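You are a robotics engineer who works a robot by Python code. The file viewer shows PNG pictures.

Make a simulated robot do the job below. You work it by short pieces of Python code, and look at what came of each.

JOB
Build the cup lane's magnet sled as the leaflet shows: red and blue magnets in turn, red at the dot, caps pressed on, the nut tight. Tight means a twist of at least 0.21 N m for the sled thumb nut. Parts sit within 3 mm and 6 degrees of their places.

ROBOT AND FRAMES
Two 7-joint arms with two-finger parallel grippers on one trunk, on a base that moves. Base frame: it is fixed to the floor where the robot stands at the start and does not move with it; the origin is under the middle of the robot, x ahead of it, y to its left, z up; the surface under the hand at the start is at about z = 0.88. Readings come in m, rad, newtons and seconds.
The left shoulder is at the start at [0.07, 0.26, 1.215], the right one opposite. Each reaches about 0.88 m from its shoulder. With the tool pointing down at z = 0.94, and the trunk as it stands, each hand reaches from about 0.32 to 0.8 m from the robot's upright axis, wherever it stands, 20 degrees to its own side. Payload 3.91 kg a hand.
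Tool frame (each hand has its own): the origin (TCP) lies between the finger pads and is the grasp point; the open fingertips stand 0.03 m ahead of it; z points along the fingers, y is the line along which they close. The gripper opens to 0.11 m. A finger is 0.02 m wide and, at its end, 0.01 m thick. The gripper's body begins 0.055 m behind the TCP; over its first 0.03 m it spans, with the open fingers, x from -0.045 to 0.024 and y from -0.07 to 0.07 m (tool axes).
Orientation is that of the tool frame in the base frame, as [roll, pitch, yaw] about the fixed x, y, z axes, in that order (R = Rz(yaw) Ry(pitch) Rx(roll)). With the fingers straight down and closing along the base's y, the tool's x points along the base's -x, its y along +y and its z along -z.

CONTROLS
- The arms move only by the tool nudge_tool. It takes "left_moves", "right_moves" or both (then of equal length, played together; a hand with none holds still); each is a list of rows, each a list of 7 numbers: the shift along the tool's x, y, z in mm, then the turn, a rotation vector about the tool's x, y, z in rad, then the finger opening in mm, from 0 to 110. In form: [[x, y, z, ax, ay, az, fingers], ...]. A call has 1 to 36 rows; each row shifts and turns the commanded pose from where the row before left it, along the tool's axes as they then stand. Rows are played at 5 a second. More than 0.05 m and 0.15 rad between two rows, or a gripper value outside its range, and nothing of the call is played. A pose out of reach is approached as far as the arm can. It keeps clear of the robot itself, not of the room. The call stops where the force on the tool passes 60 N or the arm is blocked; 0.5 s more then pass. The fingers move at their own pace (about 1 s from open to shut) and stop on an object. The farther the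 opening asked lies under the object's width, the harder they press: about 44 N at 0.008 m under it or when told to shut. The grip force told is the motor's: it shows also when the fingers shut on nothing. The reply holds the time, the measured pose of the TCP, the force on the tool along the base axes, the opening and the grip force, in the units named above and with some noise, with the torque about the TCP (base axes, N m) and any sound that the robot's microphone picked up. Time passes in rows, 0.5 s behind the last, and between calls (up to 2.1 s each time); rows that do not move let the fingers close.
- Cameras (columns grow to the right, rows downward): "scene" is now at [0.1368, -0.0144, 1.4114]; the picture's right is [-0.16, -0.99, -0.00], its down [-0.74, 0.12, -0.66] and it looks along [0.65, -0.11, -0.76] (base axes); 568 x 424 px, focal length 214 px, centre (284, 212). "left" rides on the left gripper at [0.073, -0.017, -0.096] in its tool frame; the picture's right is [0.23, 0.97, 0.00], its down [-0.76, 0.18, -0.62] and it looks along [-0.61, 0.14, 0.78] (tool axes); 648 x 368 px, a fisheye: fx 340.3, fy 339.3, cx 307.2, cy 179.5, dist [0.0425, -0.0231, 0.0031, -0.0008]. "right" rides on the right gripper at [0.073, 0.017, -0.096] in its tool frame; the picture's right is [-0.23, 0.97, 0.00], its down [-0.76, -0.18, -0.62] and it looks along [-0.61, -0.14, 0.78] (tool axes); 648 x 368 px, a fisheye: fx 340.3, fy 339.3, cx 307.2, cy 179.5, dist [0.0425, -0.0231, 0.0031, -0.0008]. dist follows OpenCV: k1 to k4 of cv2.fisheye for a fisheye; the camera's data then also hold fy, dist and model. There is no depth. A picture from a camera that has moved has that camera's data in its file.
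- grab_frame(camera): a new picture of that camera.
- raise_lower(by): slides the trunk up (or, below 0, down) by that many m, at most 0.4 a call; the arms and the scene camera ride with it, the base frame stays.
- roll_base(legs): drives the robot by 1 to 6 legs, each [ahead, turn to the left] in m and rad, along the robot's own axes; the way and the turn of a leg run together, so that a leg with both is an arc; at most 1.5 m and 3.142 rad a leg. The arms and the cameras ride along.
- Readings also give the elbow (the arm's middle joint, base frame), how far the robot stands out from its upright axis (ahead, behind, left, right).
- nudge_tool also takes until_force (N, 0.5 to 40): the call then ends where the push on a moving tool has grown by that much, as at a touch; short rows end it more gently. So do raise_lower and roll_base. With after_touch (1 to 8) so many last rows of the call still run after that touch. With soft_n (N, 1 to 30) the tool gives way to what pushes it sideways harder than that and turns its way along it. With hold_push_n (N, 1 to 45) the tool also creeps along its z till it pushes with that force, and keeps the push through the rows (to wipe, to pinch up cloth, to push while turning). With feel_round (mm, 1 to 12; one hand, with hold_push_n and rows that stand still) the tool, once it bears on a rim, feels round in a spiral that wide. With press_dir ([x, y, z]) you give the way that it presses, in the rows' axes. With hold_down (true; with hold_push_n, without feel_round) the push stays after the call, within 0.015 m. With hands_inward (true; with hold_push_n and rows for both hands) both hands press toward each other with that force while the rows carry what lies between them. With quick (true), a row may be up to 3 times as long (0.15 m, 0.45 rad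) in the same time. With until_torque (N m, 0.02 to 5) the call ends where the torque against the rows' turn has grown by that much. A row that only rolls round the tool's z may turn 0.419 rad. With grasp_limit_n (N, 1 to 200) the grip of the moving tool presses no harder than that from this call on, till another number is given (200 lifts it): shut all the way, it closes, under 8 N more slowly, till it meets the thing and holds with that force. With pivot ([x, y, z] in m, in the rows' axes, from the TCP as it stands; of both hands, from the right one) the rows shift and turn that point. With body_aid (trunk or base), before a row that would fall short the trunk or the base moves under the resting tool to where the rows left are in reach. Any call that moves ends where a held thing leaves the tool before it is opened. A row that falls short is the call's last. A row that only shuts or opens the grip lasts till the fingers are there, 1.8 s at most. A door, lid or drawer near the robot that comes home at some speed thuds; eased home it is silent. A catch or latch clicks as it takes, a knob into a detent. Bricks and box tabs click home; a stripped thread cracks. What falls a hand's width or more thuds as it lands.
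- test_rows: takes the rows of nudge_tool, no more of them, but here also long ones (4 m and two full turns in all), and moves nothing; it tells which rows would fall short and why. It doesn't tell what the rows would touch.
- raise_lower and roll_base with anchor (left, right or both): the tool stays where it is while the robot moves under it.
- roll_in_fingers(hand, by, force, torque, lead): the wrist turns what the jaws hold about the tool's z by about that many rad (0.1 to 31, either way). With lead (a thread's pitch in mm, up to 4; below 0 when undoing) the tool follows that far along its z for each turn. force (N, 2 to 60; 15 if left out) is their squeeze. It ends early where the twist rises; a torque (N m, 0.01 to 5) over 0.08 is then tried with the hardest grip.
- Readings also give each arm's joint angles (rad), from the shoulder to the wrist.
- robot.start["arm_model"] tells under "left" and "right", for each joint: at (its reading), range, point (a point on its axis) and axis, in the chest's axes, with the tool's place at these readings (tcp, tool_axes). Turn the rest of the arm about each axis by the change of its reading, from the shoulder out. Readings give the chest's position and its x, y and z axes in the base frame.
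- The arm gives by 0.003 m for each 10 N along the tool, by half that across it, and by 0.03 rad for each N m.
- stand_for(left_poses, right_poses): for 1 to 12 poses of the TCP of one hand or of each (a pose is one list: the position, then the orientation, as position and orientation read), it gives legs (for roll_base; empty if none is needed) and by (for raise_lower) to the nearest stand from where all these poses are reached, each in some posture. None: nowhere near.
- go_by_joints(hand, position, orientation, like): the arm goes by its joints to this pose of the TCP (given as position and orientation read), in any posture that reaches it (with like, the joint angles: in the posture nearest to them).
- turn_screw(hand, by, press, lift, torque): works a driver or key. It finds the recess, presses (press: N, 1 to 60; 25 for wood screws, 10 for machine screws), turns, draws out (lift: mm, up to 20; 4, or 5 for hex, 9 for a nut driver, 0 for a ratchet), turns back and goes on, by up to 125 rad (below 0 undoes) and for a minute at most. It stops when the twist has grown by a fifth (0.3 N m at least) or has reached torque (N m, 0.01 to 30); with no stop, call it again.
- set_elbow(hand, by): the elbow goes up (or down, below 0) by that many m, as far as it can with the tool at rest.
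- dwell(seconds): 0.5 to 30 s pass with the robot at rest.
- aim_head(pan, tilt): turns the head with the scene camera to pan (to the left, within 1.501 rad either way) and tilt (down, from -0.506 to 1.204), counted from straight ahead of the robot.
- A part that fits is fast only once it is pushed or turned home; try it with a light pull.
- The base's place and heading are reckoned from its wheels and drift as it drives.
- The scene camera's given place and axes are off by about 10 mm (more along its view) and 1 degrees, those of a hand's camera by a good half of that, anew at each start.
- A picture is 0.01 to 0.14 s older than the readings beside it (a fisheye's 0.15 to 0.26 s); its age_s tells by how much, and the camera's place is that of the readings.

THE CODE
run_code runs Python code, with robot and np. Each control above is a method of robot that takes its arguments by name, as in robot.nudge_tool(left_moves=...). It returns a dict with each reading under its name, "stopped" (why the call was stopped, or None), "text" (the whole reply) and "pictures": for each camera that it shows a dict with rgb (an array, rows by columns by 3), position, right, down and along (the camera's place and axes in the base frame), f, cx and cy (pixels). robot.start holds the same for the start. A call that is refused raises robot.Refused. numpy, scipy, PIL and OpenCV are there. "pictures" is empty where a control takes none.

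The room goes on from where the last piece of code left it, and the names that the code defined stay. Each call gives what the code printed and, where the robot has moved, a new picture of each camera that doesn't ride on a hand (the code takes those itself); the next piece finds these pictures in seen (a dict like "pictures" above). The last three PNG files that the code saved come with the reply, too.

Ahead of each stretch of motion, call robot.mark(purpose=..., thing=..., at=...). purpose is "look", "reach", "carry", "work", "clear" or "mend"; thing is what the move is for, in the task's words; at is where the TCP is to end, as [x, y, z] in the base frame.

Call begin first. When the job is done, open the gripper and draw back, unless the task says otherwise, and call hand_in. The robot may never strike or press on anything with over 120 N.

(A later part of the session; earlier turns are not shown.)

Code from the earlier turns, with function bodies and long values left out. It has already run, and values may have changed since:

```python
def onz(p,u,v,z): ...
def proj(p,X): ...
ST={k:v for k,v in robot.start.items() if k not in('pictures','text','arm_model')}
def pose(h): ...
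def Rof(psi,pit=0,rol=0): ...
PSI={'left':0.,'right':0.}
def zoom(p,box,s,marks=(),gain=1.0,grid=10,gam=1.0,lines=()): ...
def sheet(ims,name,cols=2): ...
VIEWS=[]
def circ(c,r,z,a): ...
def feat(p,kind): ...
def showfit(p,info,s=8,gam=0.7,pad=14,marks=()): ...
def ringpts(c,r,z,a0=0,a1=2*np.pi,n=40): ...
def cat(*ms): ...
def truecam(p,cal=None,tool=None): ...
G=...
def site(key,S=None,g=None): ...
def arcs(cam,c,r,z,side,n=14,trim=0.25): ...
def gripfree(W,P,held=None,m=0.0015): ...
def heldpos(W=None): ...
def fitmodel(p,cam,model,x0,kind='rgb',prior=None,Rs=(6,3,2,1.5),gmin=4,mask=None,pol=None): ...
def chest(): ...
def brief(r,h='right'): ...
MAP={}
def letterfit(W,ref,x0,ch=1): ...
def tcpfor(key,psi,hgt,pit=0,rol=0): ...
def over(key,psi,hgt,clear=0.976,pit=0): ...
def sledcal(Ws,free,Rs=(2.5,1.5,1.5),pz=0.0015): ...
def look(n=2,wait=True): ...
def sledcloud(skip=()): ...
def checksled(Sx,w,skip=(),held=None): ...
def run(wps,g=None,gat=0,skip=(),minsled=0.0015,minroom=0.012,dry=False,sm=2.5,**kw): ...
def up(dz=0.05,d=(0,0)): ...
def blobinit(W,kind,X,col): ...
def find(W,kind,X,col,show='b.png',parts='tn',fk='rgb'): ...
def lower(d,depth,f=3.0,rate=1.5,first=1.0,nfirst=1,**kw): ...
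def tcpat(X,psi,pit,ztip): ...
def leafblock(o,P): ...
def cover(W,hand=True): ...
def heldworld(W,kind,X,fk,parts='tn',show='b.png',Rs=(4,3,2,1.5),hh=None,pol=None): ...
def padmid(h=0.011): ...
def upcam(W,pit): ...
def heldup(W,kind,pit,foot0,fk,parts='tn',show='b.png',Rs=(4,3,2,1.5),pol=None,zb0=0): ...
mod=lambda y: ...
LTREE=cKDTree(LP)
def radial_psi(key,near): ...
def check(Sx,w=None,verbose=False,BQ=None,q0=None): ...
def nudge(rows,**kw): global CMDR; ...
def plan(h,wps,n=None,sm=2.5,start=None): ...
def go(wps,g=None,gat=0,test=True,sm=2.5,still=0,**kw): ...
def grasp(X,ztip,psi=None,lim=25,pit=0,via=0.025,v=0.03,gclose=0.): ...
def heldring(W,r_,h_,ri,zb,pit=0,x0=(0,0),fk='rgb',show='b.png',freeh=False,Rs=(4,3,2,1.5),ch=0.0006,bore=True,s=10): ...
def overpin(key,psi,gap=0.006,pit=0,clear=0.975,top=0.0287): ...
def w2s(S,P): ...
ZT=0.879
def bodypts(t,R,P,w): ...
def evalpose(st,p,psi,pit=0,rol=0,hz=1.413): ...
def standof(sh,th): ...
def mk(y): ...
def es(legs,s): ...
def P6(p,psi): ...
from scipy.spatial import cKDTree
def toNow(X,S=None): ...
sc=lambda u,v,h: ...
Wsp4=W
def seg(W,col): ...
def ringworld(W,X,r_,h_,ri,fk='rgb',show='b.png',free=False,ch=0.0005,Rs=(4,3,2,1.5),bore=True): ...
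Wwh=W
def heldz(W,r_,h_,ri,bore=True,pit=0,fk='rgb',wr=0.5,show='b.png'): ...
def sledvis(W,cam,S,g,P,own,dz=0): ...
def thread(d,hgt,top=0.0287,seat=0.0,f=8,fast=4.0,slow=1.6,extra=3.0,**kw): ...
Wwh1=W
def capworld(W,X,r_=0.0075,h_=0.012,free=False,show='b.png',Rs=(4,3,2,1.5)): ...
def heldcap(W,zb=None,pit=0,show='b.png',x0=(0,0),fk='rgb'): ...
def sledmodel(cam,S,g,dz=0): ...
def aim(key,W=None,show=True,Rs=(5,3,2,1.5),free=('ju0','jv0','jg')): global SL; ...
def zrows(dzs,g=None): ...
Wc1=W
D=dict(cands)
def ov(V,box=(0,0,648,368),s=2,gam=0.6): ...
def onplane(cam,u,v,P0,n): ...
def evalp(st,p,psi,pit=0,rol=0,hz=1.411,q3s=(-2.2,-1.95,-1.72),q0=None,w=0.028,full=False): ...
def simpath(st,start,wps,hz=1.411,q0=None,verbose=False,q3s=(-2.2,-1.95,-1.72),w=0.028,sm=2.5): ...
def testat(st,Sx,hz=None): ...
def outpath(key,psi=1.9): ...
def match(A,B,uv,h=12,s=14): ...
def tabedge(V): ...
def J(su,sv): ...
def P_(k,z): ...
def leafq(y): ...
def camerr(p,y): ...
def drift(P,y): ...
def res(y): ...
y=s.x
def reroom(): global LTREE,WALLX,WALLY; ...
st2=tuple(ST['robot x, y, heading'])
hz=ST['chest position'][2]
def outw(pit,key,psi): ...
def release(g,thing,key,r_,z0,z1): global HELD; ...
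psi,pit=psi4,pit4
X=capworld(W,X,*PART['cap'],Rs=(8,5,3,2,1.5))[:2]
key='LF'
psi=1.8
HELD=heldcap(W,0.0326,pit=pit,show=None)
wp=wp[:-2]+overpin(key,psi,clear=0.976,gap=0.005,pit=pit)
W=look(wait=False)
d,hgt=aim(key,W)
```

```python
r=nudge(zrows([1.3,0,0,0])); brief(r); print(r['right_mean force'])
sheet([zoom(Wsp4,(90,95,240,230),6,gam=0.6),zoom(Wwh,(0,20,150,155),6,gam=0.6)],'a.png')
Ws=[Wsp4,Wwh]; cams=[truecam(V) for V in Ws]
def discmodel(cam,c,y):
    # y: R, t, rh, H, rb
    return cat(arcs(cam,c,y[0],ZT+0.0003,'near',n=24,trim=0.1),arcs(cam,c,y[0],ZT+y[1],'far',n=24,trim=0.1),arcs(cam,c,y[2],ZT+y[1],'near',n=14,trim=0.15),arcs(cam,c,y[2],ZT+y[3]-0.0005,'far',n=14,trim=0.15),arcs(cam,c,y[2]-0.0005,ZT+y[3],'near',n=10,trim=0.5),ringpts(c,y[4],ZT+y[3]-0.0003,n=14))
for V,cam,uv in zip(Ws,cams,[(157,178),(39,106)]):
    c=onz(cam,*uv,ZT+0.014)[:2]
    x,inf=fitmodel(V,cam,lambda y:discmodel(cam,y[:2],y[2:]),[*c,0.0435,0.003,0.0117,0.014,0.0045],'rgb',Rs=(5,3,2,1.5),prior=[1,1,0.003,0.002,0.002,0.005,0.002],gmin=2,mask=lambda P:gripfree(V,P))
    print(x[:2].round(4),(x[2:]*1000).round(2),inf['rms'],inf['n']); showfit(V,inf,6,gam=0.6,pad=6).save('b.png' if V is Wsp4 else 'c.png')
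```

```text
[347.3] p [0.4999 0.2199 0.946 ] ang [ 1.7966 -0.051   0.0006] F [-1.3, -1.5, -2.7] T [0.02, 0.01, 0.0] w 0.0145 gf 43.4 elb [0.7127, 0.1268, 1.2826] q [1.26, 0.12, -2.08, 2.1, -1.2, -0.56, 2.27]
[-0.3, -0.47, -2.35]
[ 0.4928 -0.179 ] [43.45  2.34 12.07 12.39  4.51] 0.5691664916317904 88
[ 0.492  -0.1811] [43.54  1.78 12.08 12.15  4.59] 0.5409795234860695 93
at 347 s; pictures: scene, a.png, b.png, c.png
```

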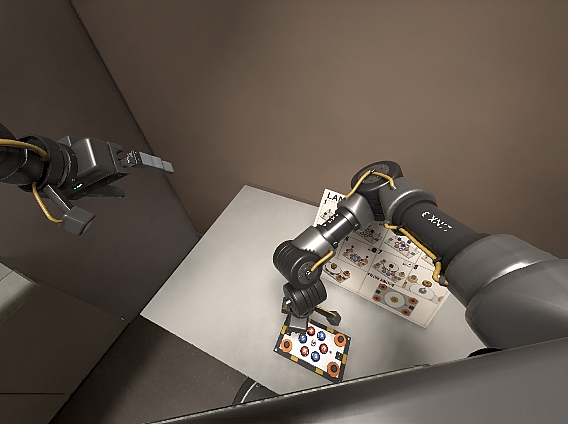

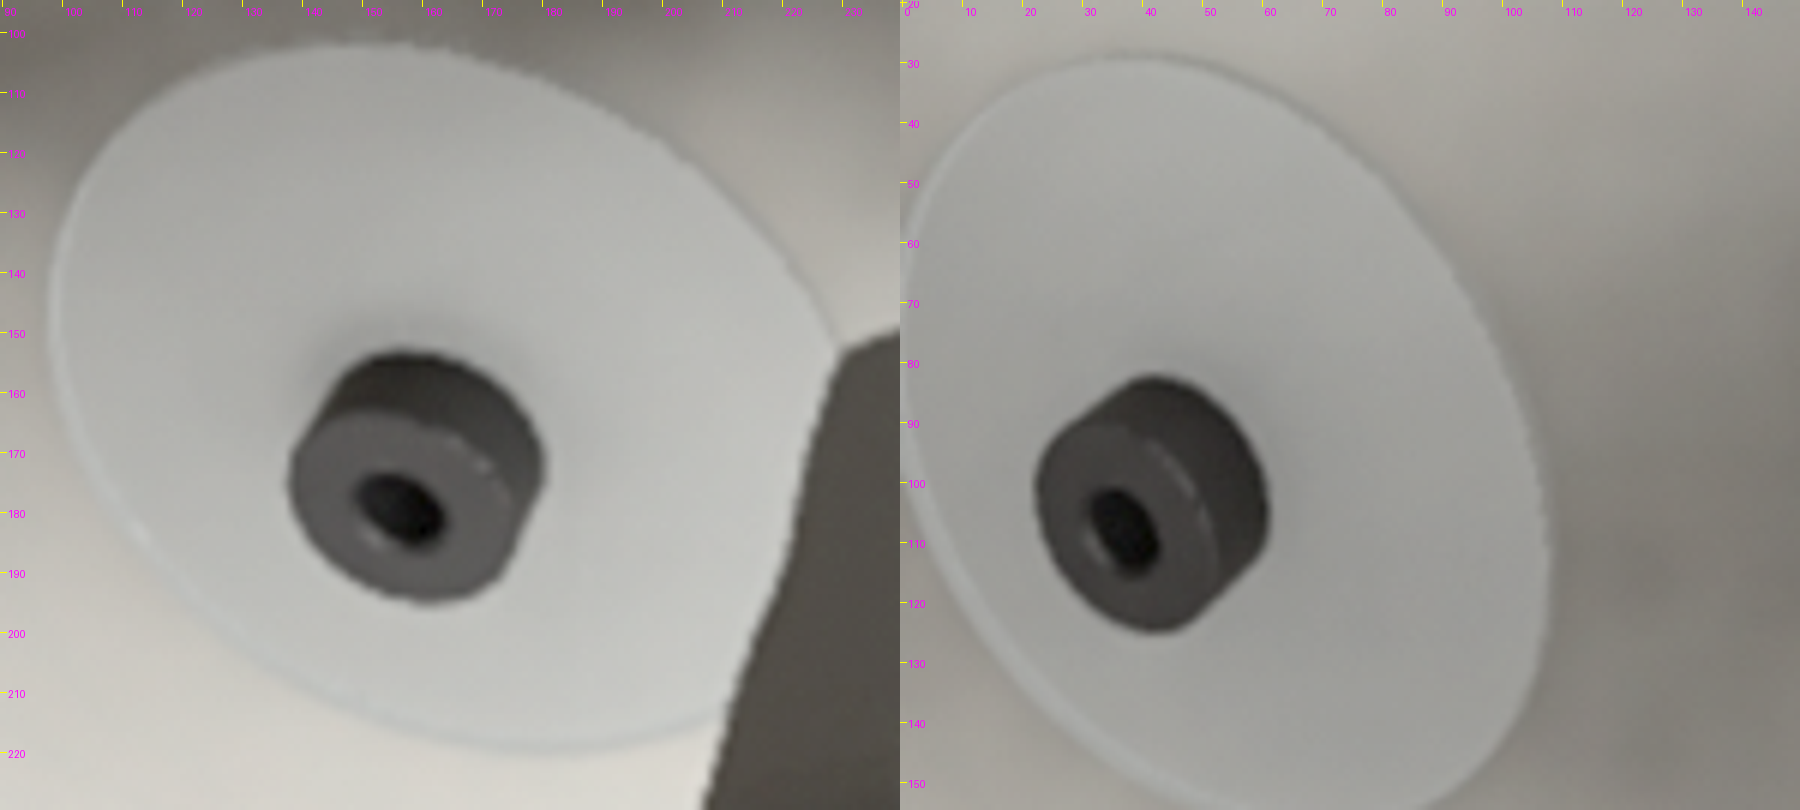

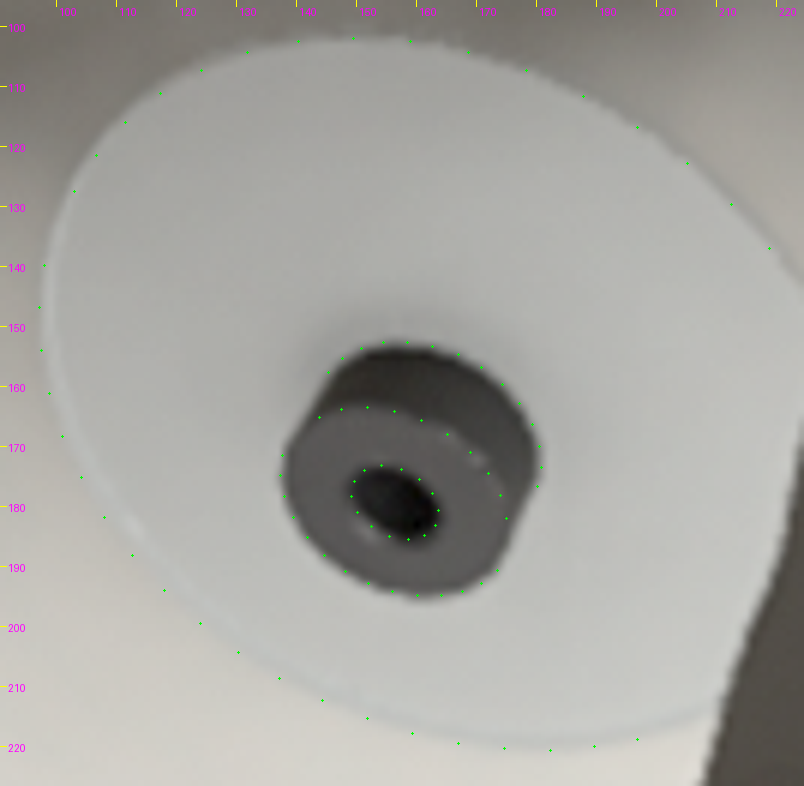

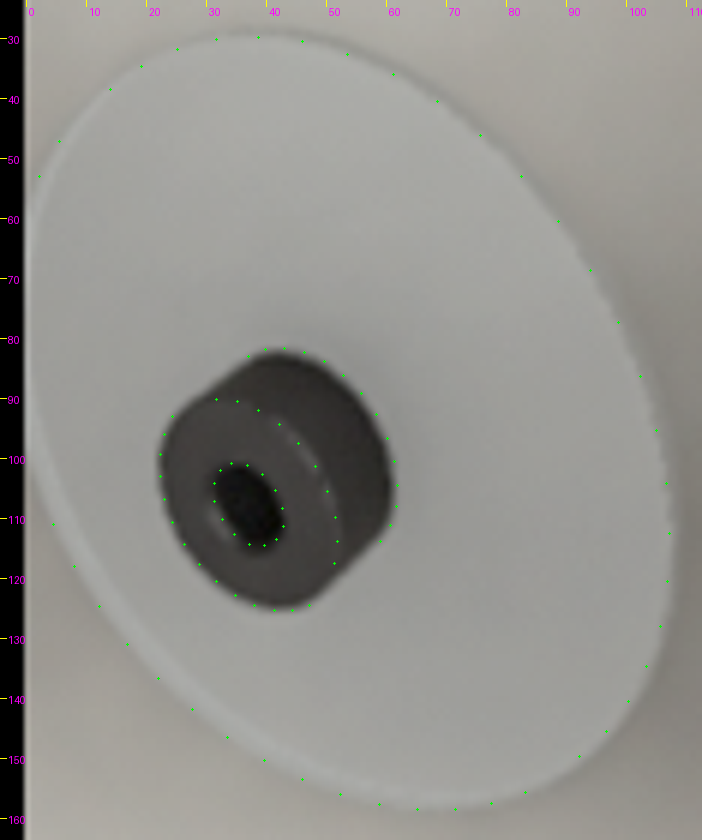

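```python
X=drift(np.array([0.4924,-0.180,0]),y[12:15])[:2] if len(y)==15 else None; print(X); MAP['disc']=X
psi=1.8
wp=[dict(p=[0.575,0.1,0.977],psi=psi),dict(p=[0.598,-0.05,0.962],psi=psi),dict(p=[0.565,-0.165,0.952],psi=psi),dict(p=[X[0]+0.012,X[1],0.947],psi=psi,v=0.03),dict(p=tcpat(X,psi,0,0.033),psi=psi,v=0.02)]
Sx=simpath(st2,(pose('right')[0],PSI['right'],pit),up(0.03)+wp,hz=hz,q0=np.array(ST['right_joint angles']),q3s=(-2.2,-1.95,-1.7),w=0.04)
release(28,'cap','LF',0.008,0.0203,0.0333)
robot.mark(purpose='reach',thing='disc',at=list(map(float,tcpat(X,psi,0,0.005))))
r=run(up(0.03)+wp,skip=('LF',),minroom=0.015,g=40,gat=4)
W=look(3); Wdi=W; cam=truecam(W)
x,inf=fitmodel(W,cam,lambda y:discmodel(cam,y[:2],y[2:]),[*X,0.0435,0.0025,0.012,0.0125,0.0045],'rgb',Rs=(8,5,3,2,1.5),prior=[1,1,0.001,0.001,0.0005,0.002,0.001],gmin=2,mask=lambda P:gripfree(W,P))
print(x[:2].round(4),(x[2:]*1000).round(2),inf['rms'],inf['n']); showfit(W,inf,6,gam=0.6,pad=6).save('b.png')
```

```text
[ 0.4892 -0.184 ]
{'grip': (0.046, 9)} q7 0.34 2.36 q4 2.4 ik 0.0 rows 17
[348.1] p [0.5001 0.2204 0.9467] ang [ 1.7966 -0.049   0.0016] F [-0.1, 0.0, -0.3] T [0.01, 0.03, -0.01] w 0.0277 gf 0.0 elb [0.7123, 0.1223, 1.2811] q [1.27, 0.12, -2.08, 2.1, -1.2, -0.56, 2.27]
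clearance {'leaf': (0.038, 'finger', 9), 'wy': (0.129, 'elbow', 15), 'wx': (0.138, 'elbow', 6)} q7 0.36 2.34 ik 0.0 rows 17
sled clearance (0.0174, 'r3', 0.0)
[351.9] p [ 0.4893 -0.1848  0.9428] ang [1.7966 0.005  0.0016] F [0.1, 0.4, 0.6] T [-0.01, -0.01, -0.01] w 0.04 gf 0.1 elb [0.6124, -0.3611, 1.3621] q [0.58, 1.5, -2.17, 2.37, 0.02, -0.86, 0.35]
[ 0.4891 -0.1833] [43.77  1.65 11.81 12.52  1.32] 0.7825112642462944 81
at 352 s; pictures: scene, b.png
```

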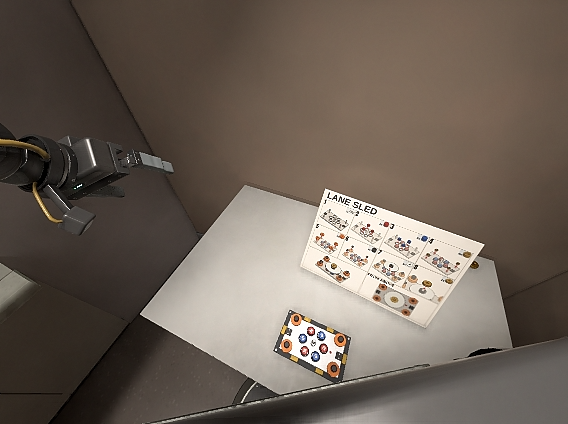

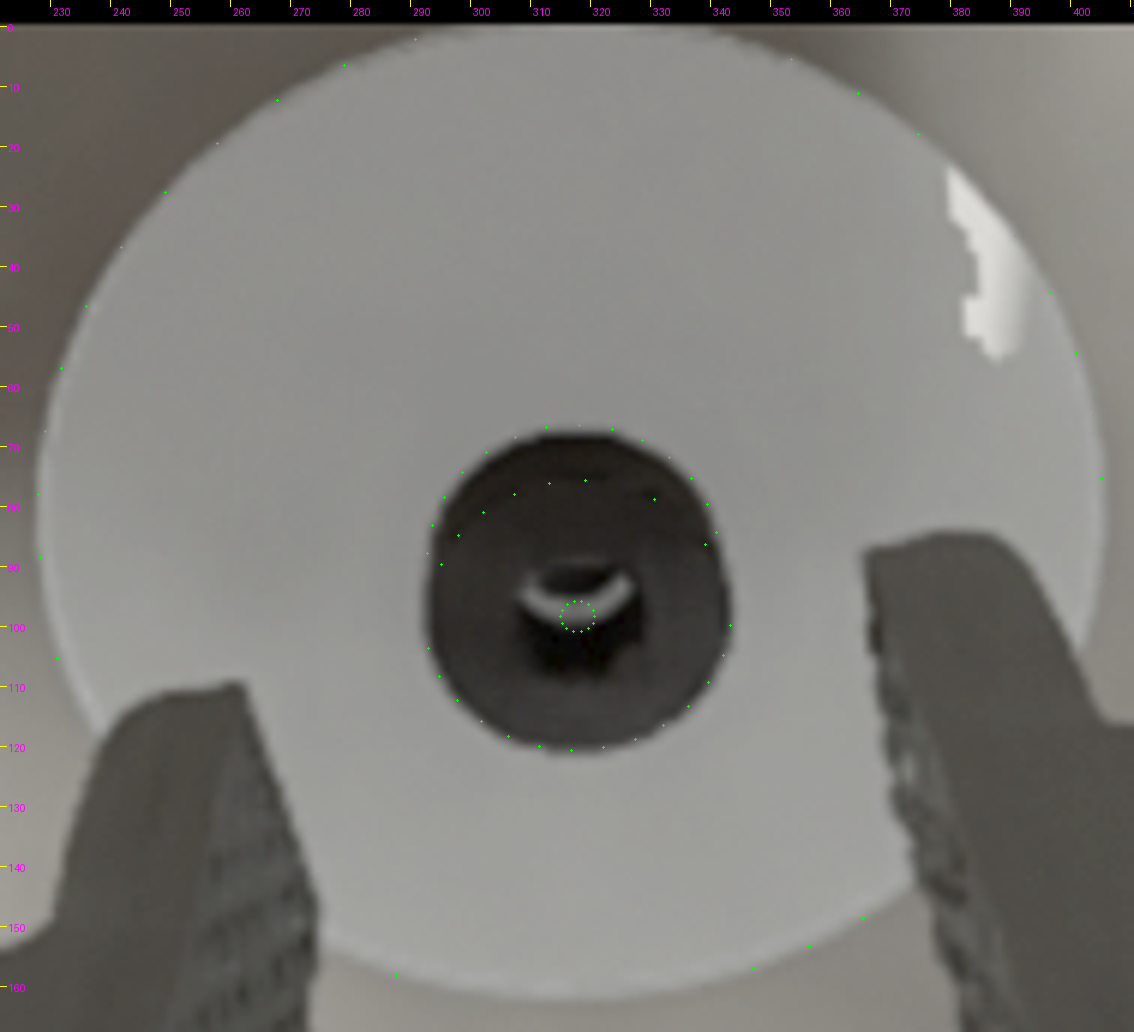

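```python
X=x[:2]
r=grasp(X,0.005,via=0.016,lim=30)
W=look(4,wait=False); Wdib=W; print(pose('right')[0][2]-ZT)
def helddisc(W,zb,show='b.png',x0=(0,0)):
    cam=upcam(W,0); f=Rof(0,0)@np.r_[x0,zb]; z0=f[2]; V=dict(W); V['rp']=(np.zeros(3),Rof(0,0))
    def mod(y):
        c=y[:2]; return cat(arcs(cam,c,y[2],z0+0.0003,'near',n=30,trim=0.0),arcs(cam,c,y[2],z0+0.002,'far',n=30,trim=0.05),arcs(cam,c,y[3],z0+0.002,'near',n=16,trim=0.45),arcs(cam,c,y[3],z0+0.012,'far',n=16,trim=0.6))
    x,inf=fitmodel(W,cam,mod,[f[0],f[1],0.0435,0.0119],'rgb',Rs=(4,3,2,1.5),prior=[1,1,0.003,0.001],gmin=2,mask=lambda P:gripfree(V,P,m=0.0008))
    g=Rof(0,0).T@np.r_[x[:2],z0]; print('foot in tool',(g*1000).round(2),'R,rh',(x[2:]*1000).round(2),'rms',round(inf['rms'],2),inf['n'])
    if show: showfit(W,inf,5,gam=0.6,pad=8).save(show)
    return dict(xy=g[:2],zb=g[2],r=0.0435,h=0.004)
for zb in (0.034,0.035,0.036): helddisc(W,zb,show='b.png' if zb==0.035 else None)
```

```text
clearance {'leaf': (0.111, 'finger', 2), 'wy': (0.13, 'elbow', 0), 'wx': (0.287, 'elbow', 3)} q7 0.36 0.37 ik 0.0 rows 4
[354.9] p [ 0.489  -0.1834  0.9139] ang [ 1.7976 -0.001  -0.0006] F [-0.5, -0.9, 0.4] T [-0.02, 0.04, -0.04] w 0.0227 gf 28.6 elb [0.6189, -0.3489, 1.3331] q [0.55, 1.42, -2.17, 2.29, 0.07, -0.85, 0.36]
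0.03490000000000004
foot in tool [ 0.74 -0.23 34.  ] R,rh [43.65 11.79] rms 0.47 75
foot in tool [ 0.2  -0.32 35.  ] R,rh [44.01 11.91] rms 0.49 75
foot in tool [-0.34 -0.41 36.  ] R,rh [44.38 12.02] rms 0.51 75
at 355 s; pictures: scene, b.png
```

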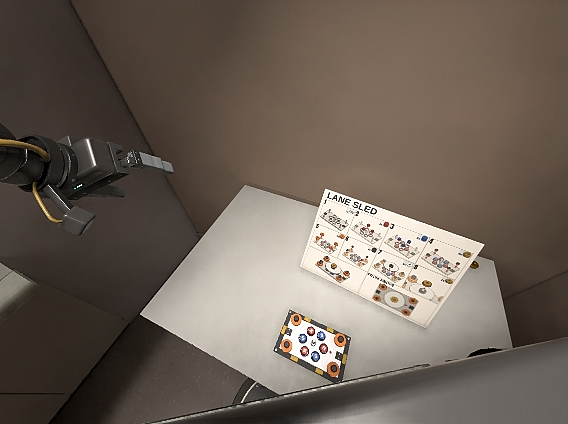

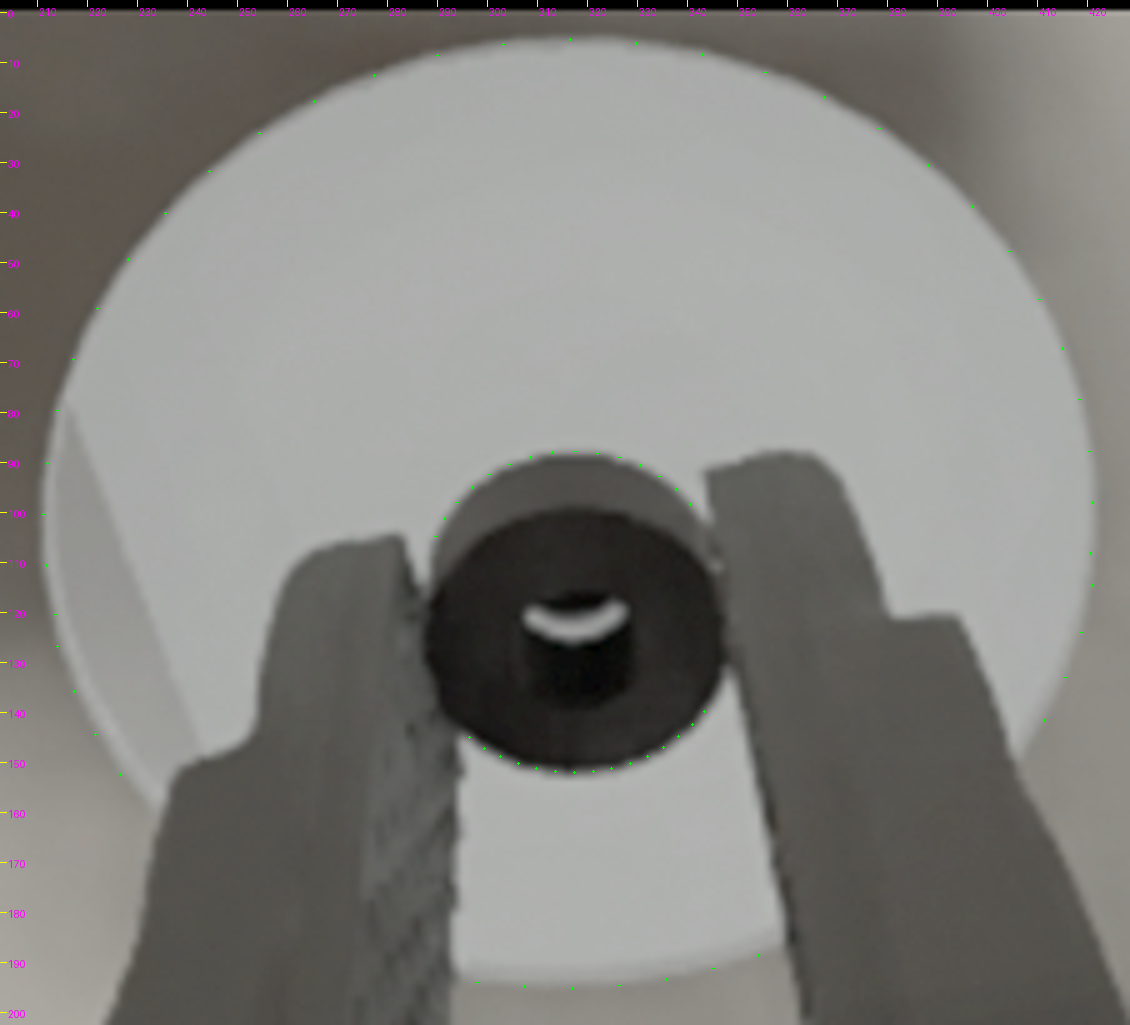

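```python
HELD=helddisc(W,0.035,show=None); HELD['r']=0.044
key='C'; psi=1.85; C=site('C'); t,R=pose('right')
wp=up(0.022,(0.004,0))+[dict(p=[0.565,-0.16,0.953],psi=1.8),dict(p=[0.594,-0.05,0.967],psi=1.8),dict(p=[0.575,0.075,0.984],psi=1.82)]+overpin('C',psi,gap=0.005,clear=0.985,top=0.0432)
Sx=run(wp,dry=True)
a=np.linspace(0,2*np.pi,36); print('rim to leaflet',min(LTREE.query(circ(s[:2],0.044,s[2]-0.035,a))[0].min() for s in Sx))
robot.mark(purpose='carry',thing='disc',at=list(map(float,tcpfor(key,psi,0.015))))
r=run(wp,minroom=0.015)
d,hgt=aim(key); H2=helddisc(VIEWS[-1],0.035,show=None)
```

```text
foot in tool [ 0.2  -0.32 35.  ] R,rh [44.01 11.91] rms 0.49 75
clearance {'leaf': (0.049, 'finger', 5), 'wy': (0.134, 'elbow', 1), 'wx': (0.137, 'elbow', 9)} q7 0.37 2.64 ik 0.0 rows 16
sled clearance (0.0047, 'C', 16.0)
every row is in reach
rim to leaflet 0.03251263683982985
clearance {'leaf': (0.049, 'finger', 5), 'wy': (0.134, 'elbow', 1), 'wx': (0.137, 'elbow', 9)} q7 0.37 2.64 ik 0.0 rows 16
sled clearance (0.0047, 'C', 16.0)
[358.6] p [0.4616 0.1567 0.9747] ang [1.8466 0.003  0.0036] F [0.2, -0.5, -0.3] T [0.01, 0.02, -0.04] w 0.0227 gf 28.7 elb [0.6883, 0.1741, 1.306] q [1.35, -0.03, -2.24, 2.36, -1.24, -0.62, 2.65]
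sled [ 0.4631  0.1564 -1.5897 -0.0017] med 0.22 n 28
jig [0.21, 1.23, 1.72] to go (mm) [ 0.67 -0.97] part bottom above plate 50.0
foot in tool [-0.   -0.42 35.  ] R,rh [43.86 11.91] rms 0.75 75
at 359 s; pictures: scene, a.png, b.png
```

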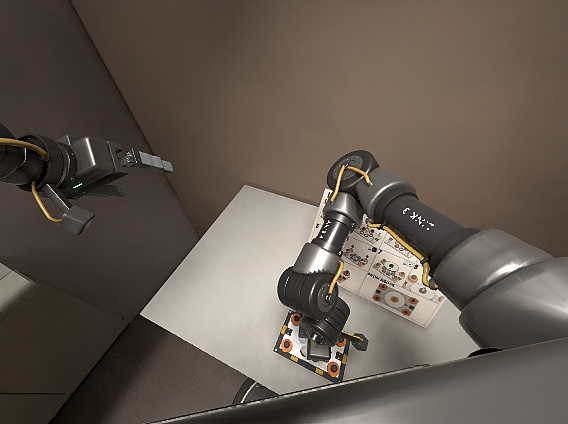

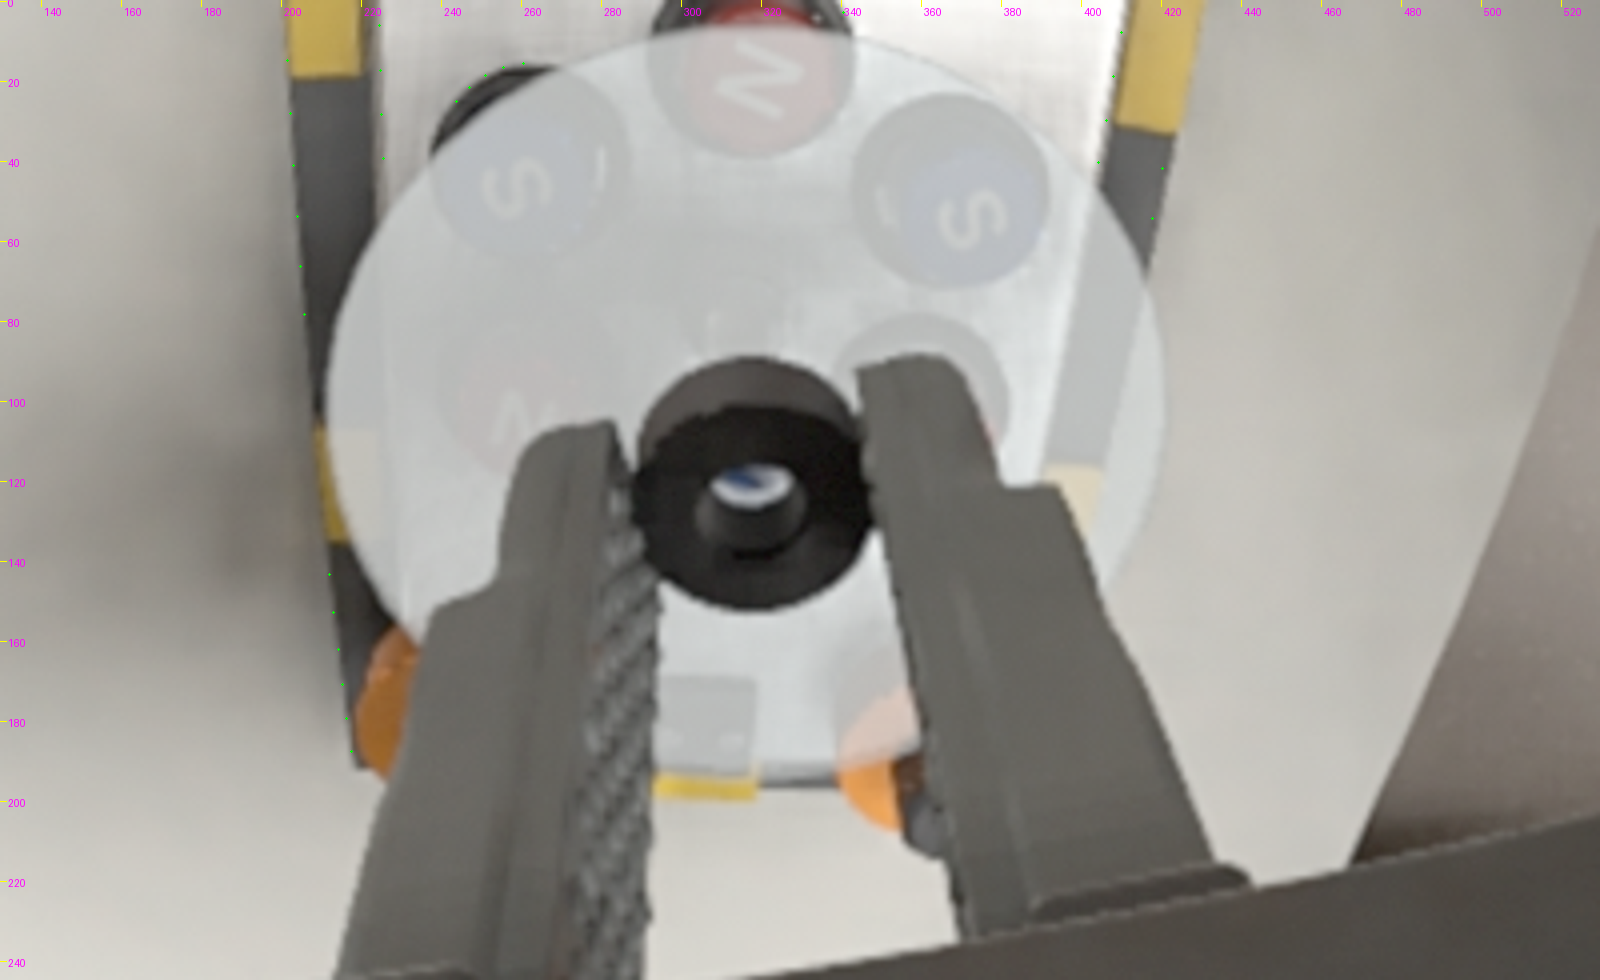

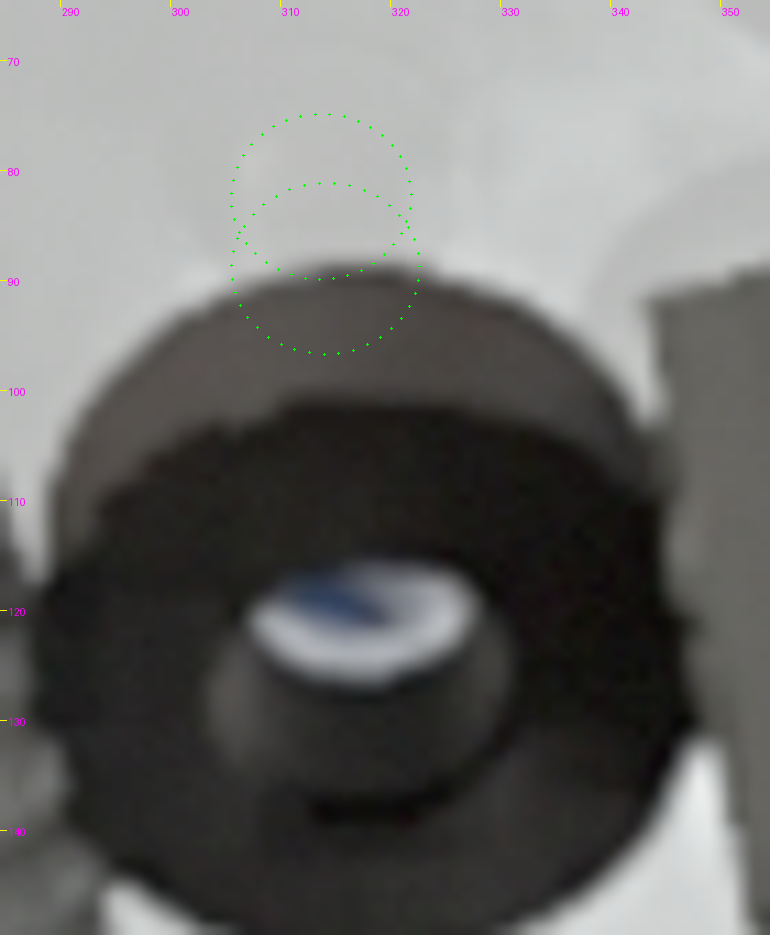

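```python
W=look(8,wait=False); 
_feat=feat; _vis=sledvis
def aimdisc(W):
    global feat,sledvis
    V=dict(W); V['held']=dict(xy=HELD['xy'],zb=HELD['zb'],r=0.0125,h=0.013); hp=heldpos(W); cam=truecam(W); a=np.linspace(0,2*np.pi,400)
    rim=cKDTree(np.vstack([proj(cam,circ(hp[:2],0.044,hp[2]+z,a)) for z in (0,0.003)]))
    feat=lambda p,k:_feat(p,k)*3.5
    sledvis=lambda W_,cam_,S,g,P,own,dz=0:_vis(W_,cam_,S,g,P,own,dz)&(rim.query(proj(cam_,P))[0]>3.5)
    try: return aim('C',V,Rs=(3,2.5,2,1.5))
    finally: feat=_feat; sledvis=_vis
d,hgt=aimdisc(W)
```

```text
sled [ 0.4633  0.1561 -1.5871  0.0001] med 0.23 n 120
jig [0.23, 0.58, 0.69] to go (mm) [ 0.88 -1.25] part bottom above plate 48.2
at 359 s; pictures: a.png, b.png
```

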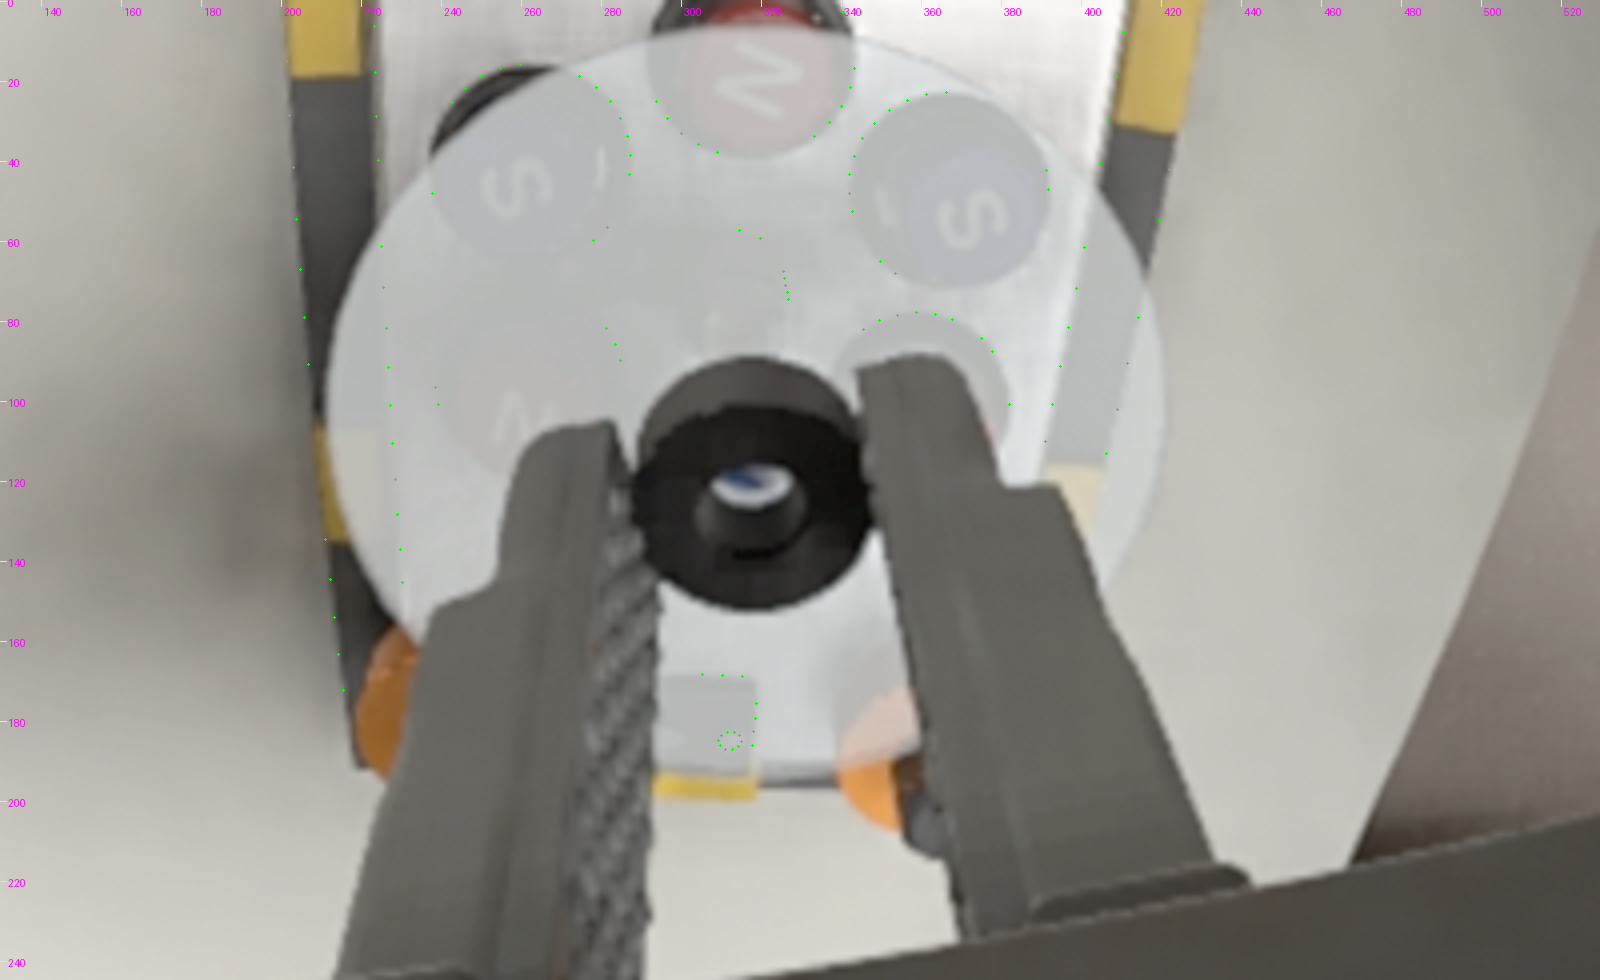

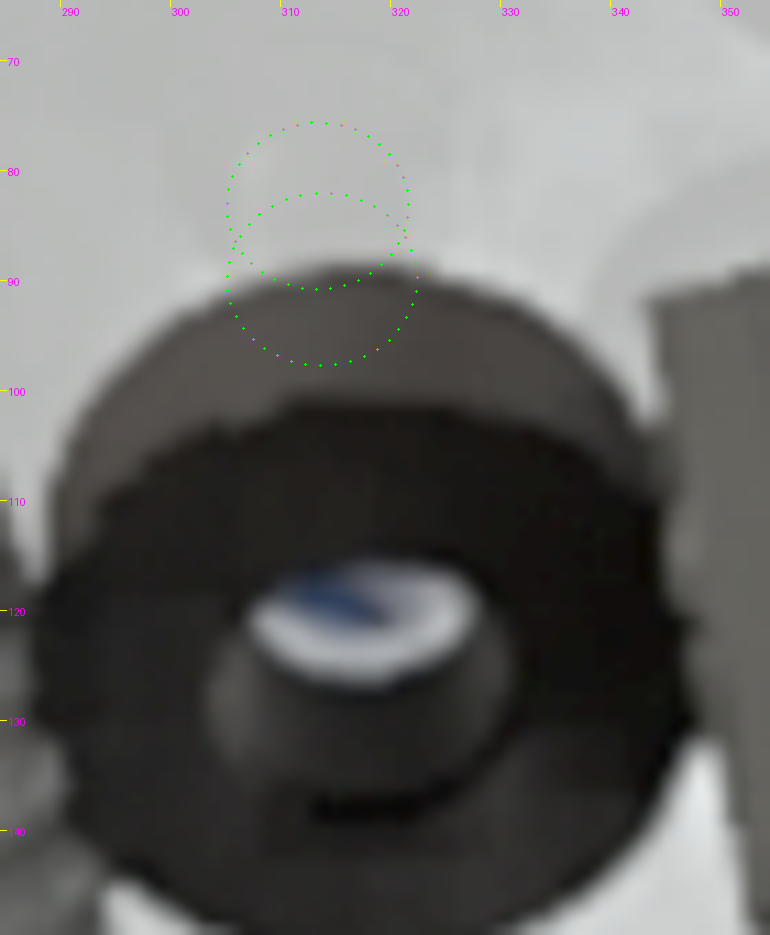

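```python
r=thread(d,hgt,top=0.0432,seat=0.015,f=8,extra=4); print('bottom above plate',(heldpos()[2]-G['zp'])*1000)
W=look(4,wait=False); d,hgt=aimdisc(W)
```

```text
[362.7] p [0.4619 0.1563 0.9445] ang [ 1.8486  0.002  -0.0046] F [-0.6, 0.6, 0.9] T [0.0, 0.02, 0.04] w 0.0227 gf 28.6 elb [0.6911, 0.1561, 1.277] q [1.26, 0.01, -2.27, 2.27, -1.22, -0.68, 2.53]
   >> stopped in row 16 (right hand): the force on the tool changed by as much as was asked; the commanded pose now lies on the row's line, as far along as the tool got
17 rows
bottom above plate 17.00231132914154
sled [ 0.4623  0.1565 -1.5869  0.0006] med 0.27 n 120
jig [0.1, 0.61, -0.06] to go (mm) [-0.18  0.37] part bottom above plate 16.4
at 363 s; pictures: scene, a.png, b.png
```

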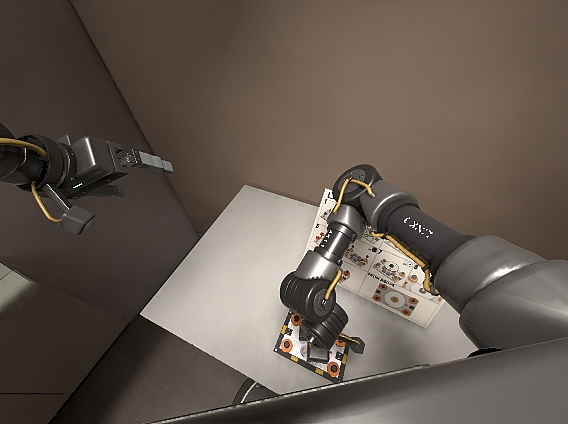

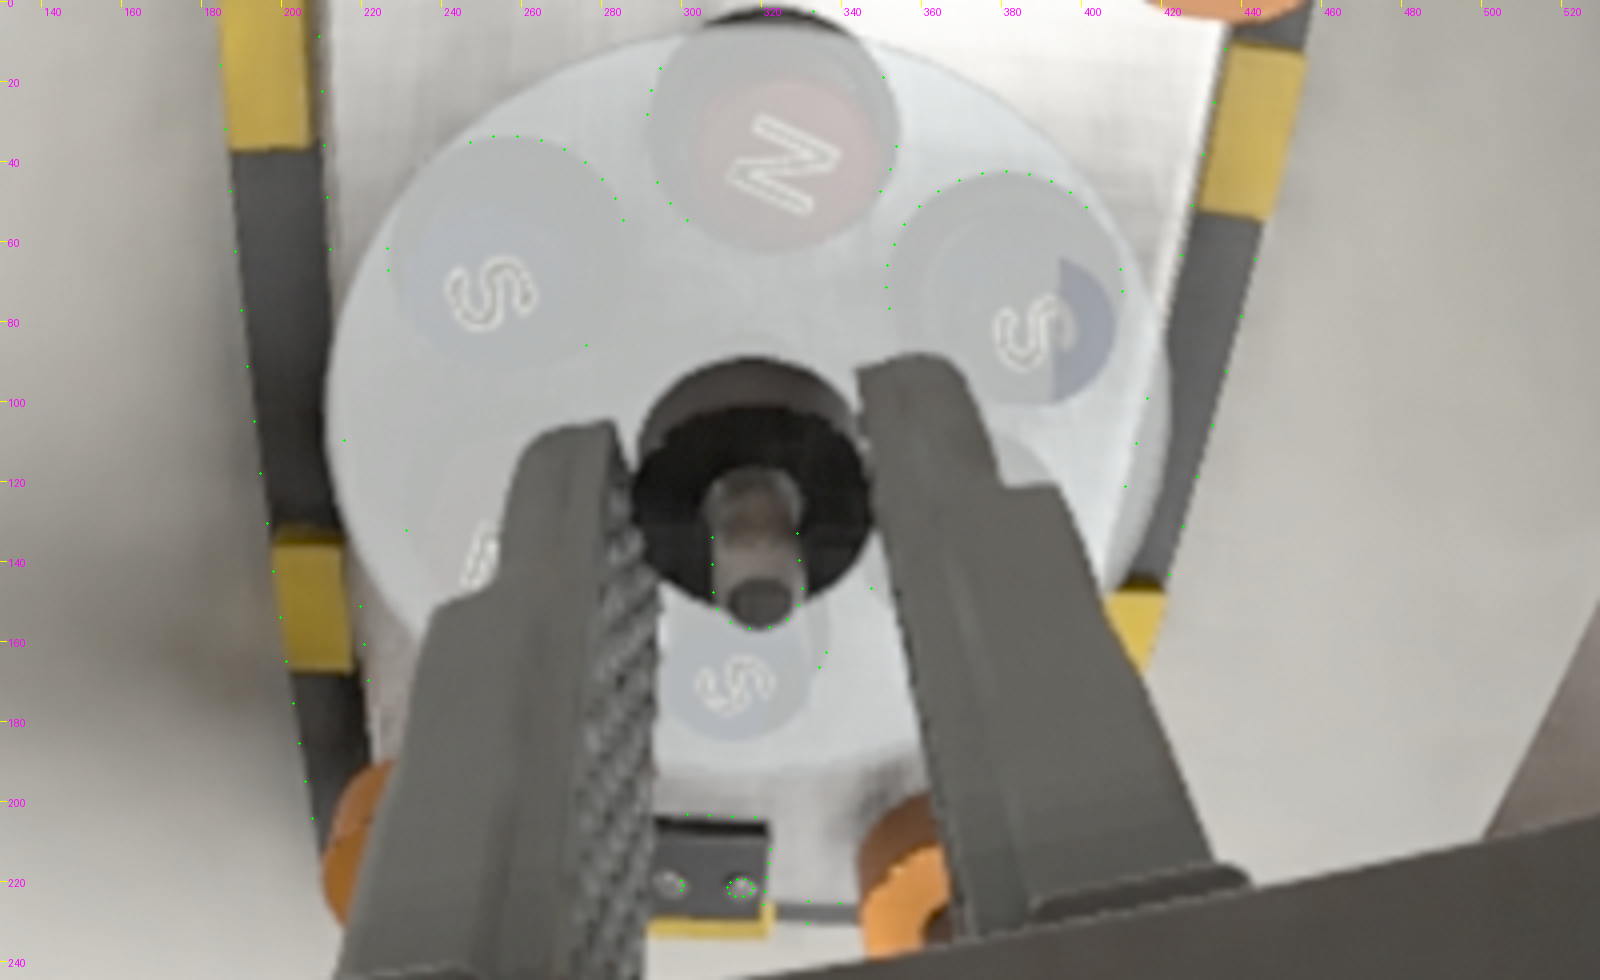

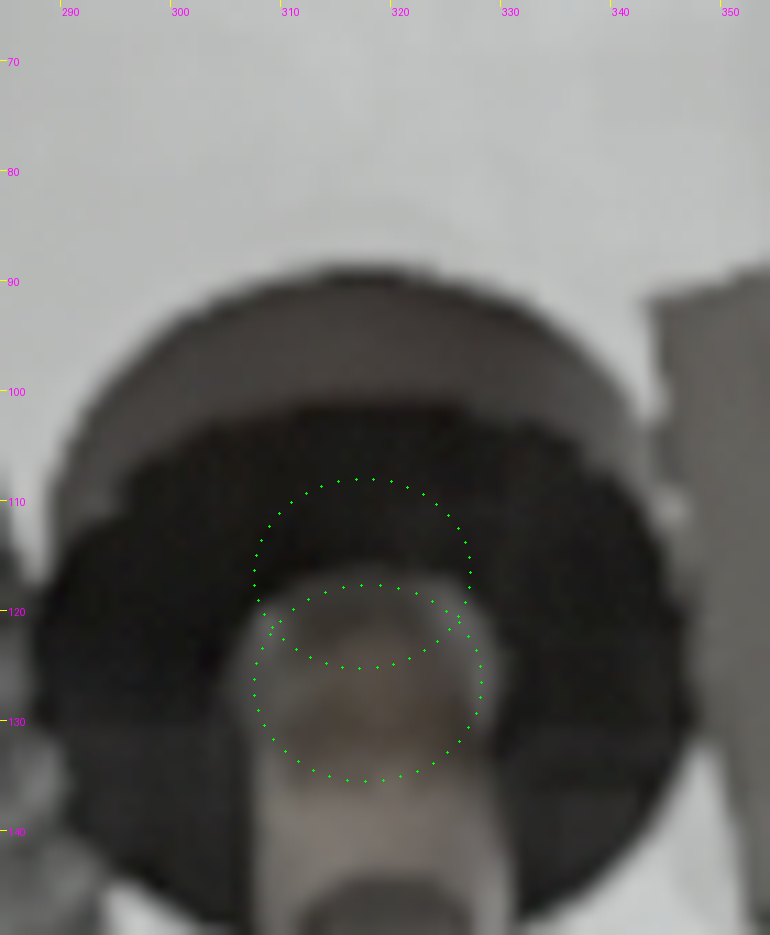

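```python
ims=[zoom(Wwh1,(55,220,115,280),9,gam=0.55),zoom(Wc1,(165,205,225,265),9,gam=0.55),zoom(D['W4'],(50,68,110,128),9,gam=0.55),zoom(D['W5'],(135,60,195,120),9,gam=0.55),zoom(D['R2'],(565,45,625,105),9,gam=0.8),zoom(D['R2'],(555,90,615,150),9,gam=0.8)]
sheet(ims,'a.png',cols=3)
def nutmodel(cam,c,y): # r, z0, h, rb
    return cat(arcs(cam,c,y[0],ZT+y[1]+0.0004,'near',n=18,trim=0.2),arcs(cam,c,y[0],ZT+y[2]-0.0005,'far',n=18,trim=0.1),arcs(cam,c,y[0]-0.0005,ZT+y[2],'near',n=12,trim=0.5),ringpts(c,y[3],ZT+y[2]-0.0003,n=14))
out=[]
for V,uv in ((D['W5'],(165,95)),(D['W4'],(77,104)),(Wwh1,(82,255))):
    cam=truecam(V); c=onz(cam,*uv,ZT+0.011)[:2]
    x,inf=fitmodel(V,cam,lambda y:nutmodel(cam,y[:2],y[2:]),[*c,0.015,0.0,0.011,0.004],'yel',Rs=(4,3,2,1.5),prior=[1,1,0.003,0.0001,0.005,0.002],gmin=2,mask=lambda P:gripfree(V,P))
    print(x[:2].round(4),(x[2:]*1000).round(2),inf['rms'],inf['n']); out.append(showfit(V,inf,8,gam=0.6,pad=6))
sheet(out,'b.png',cols=3)
```

```text
[ 0.9244 -0.3068] [15.46  0.    8.17  4.83] 0.5979622730756388 62
[ 0.9237 -0.3095] [14.95  0.    9.64  4.41] 0.5075838274620238 62
[ 0.9285 -0.2957] [14.38 -0.   10.93  1.92] 0.7868965847170503 53
at 363 s; pictures: a.png, b.png
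```

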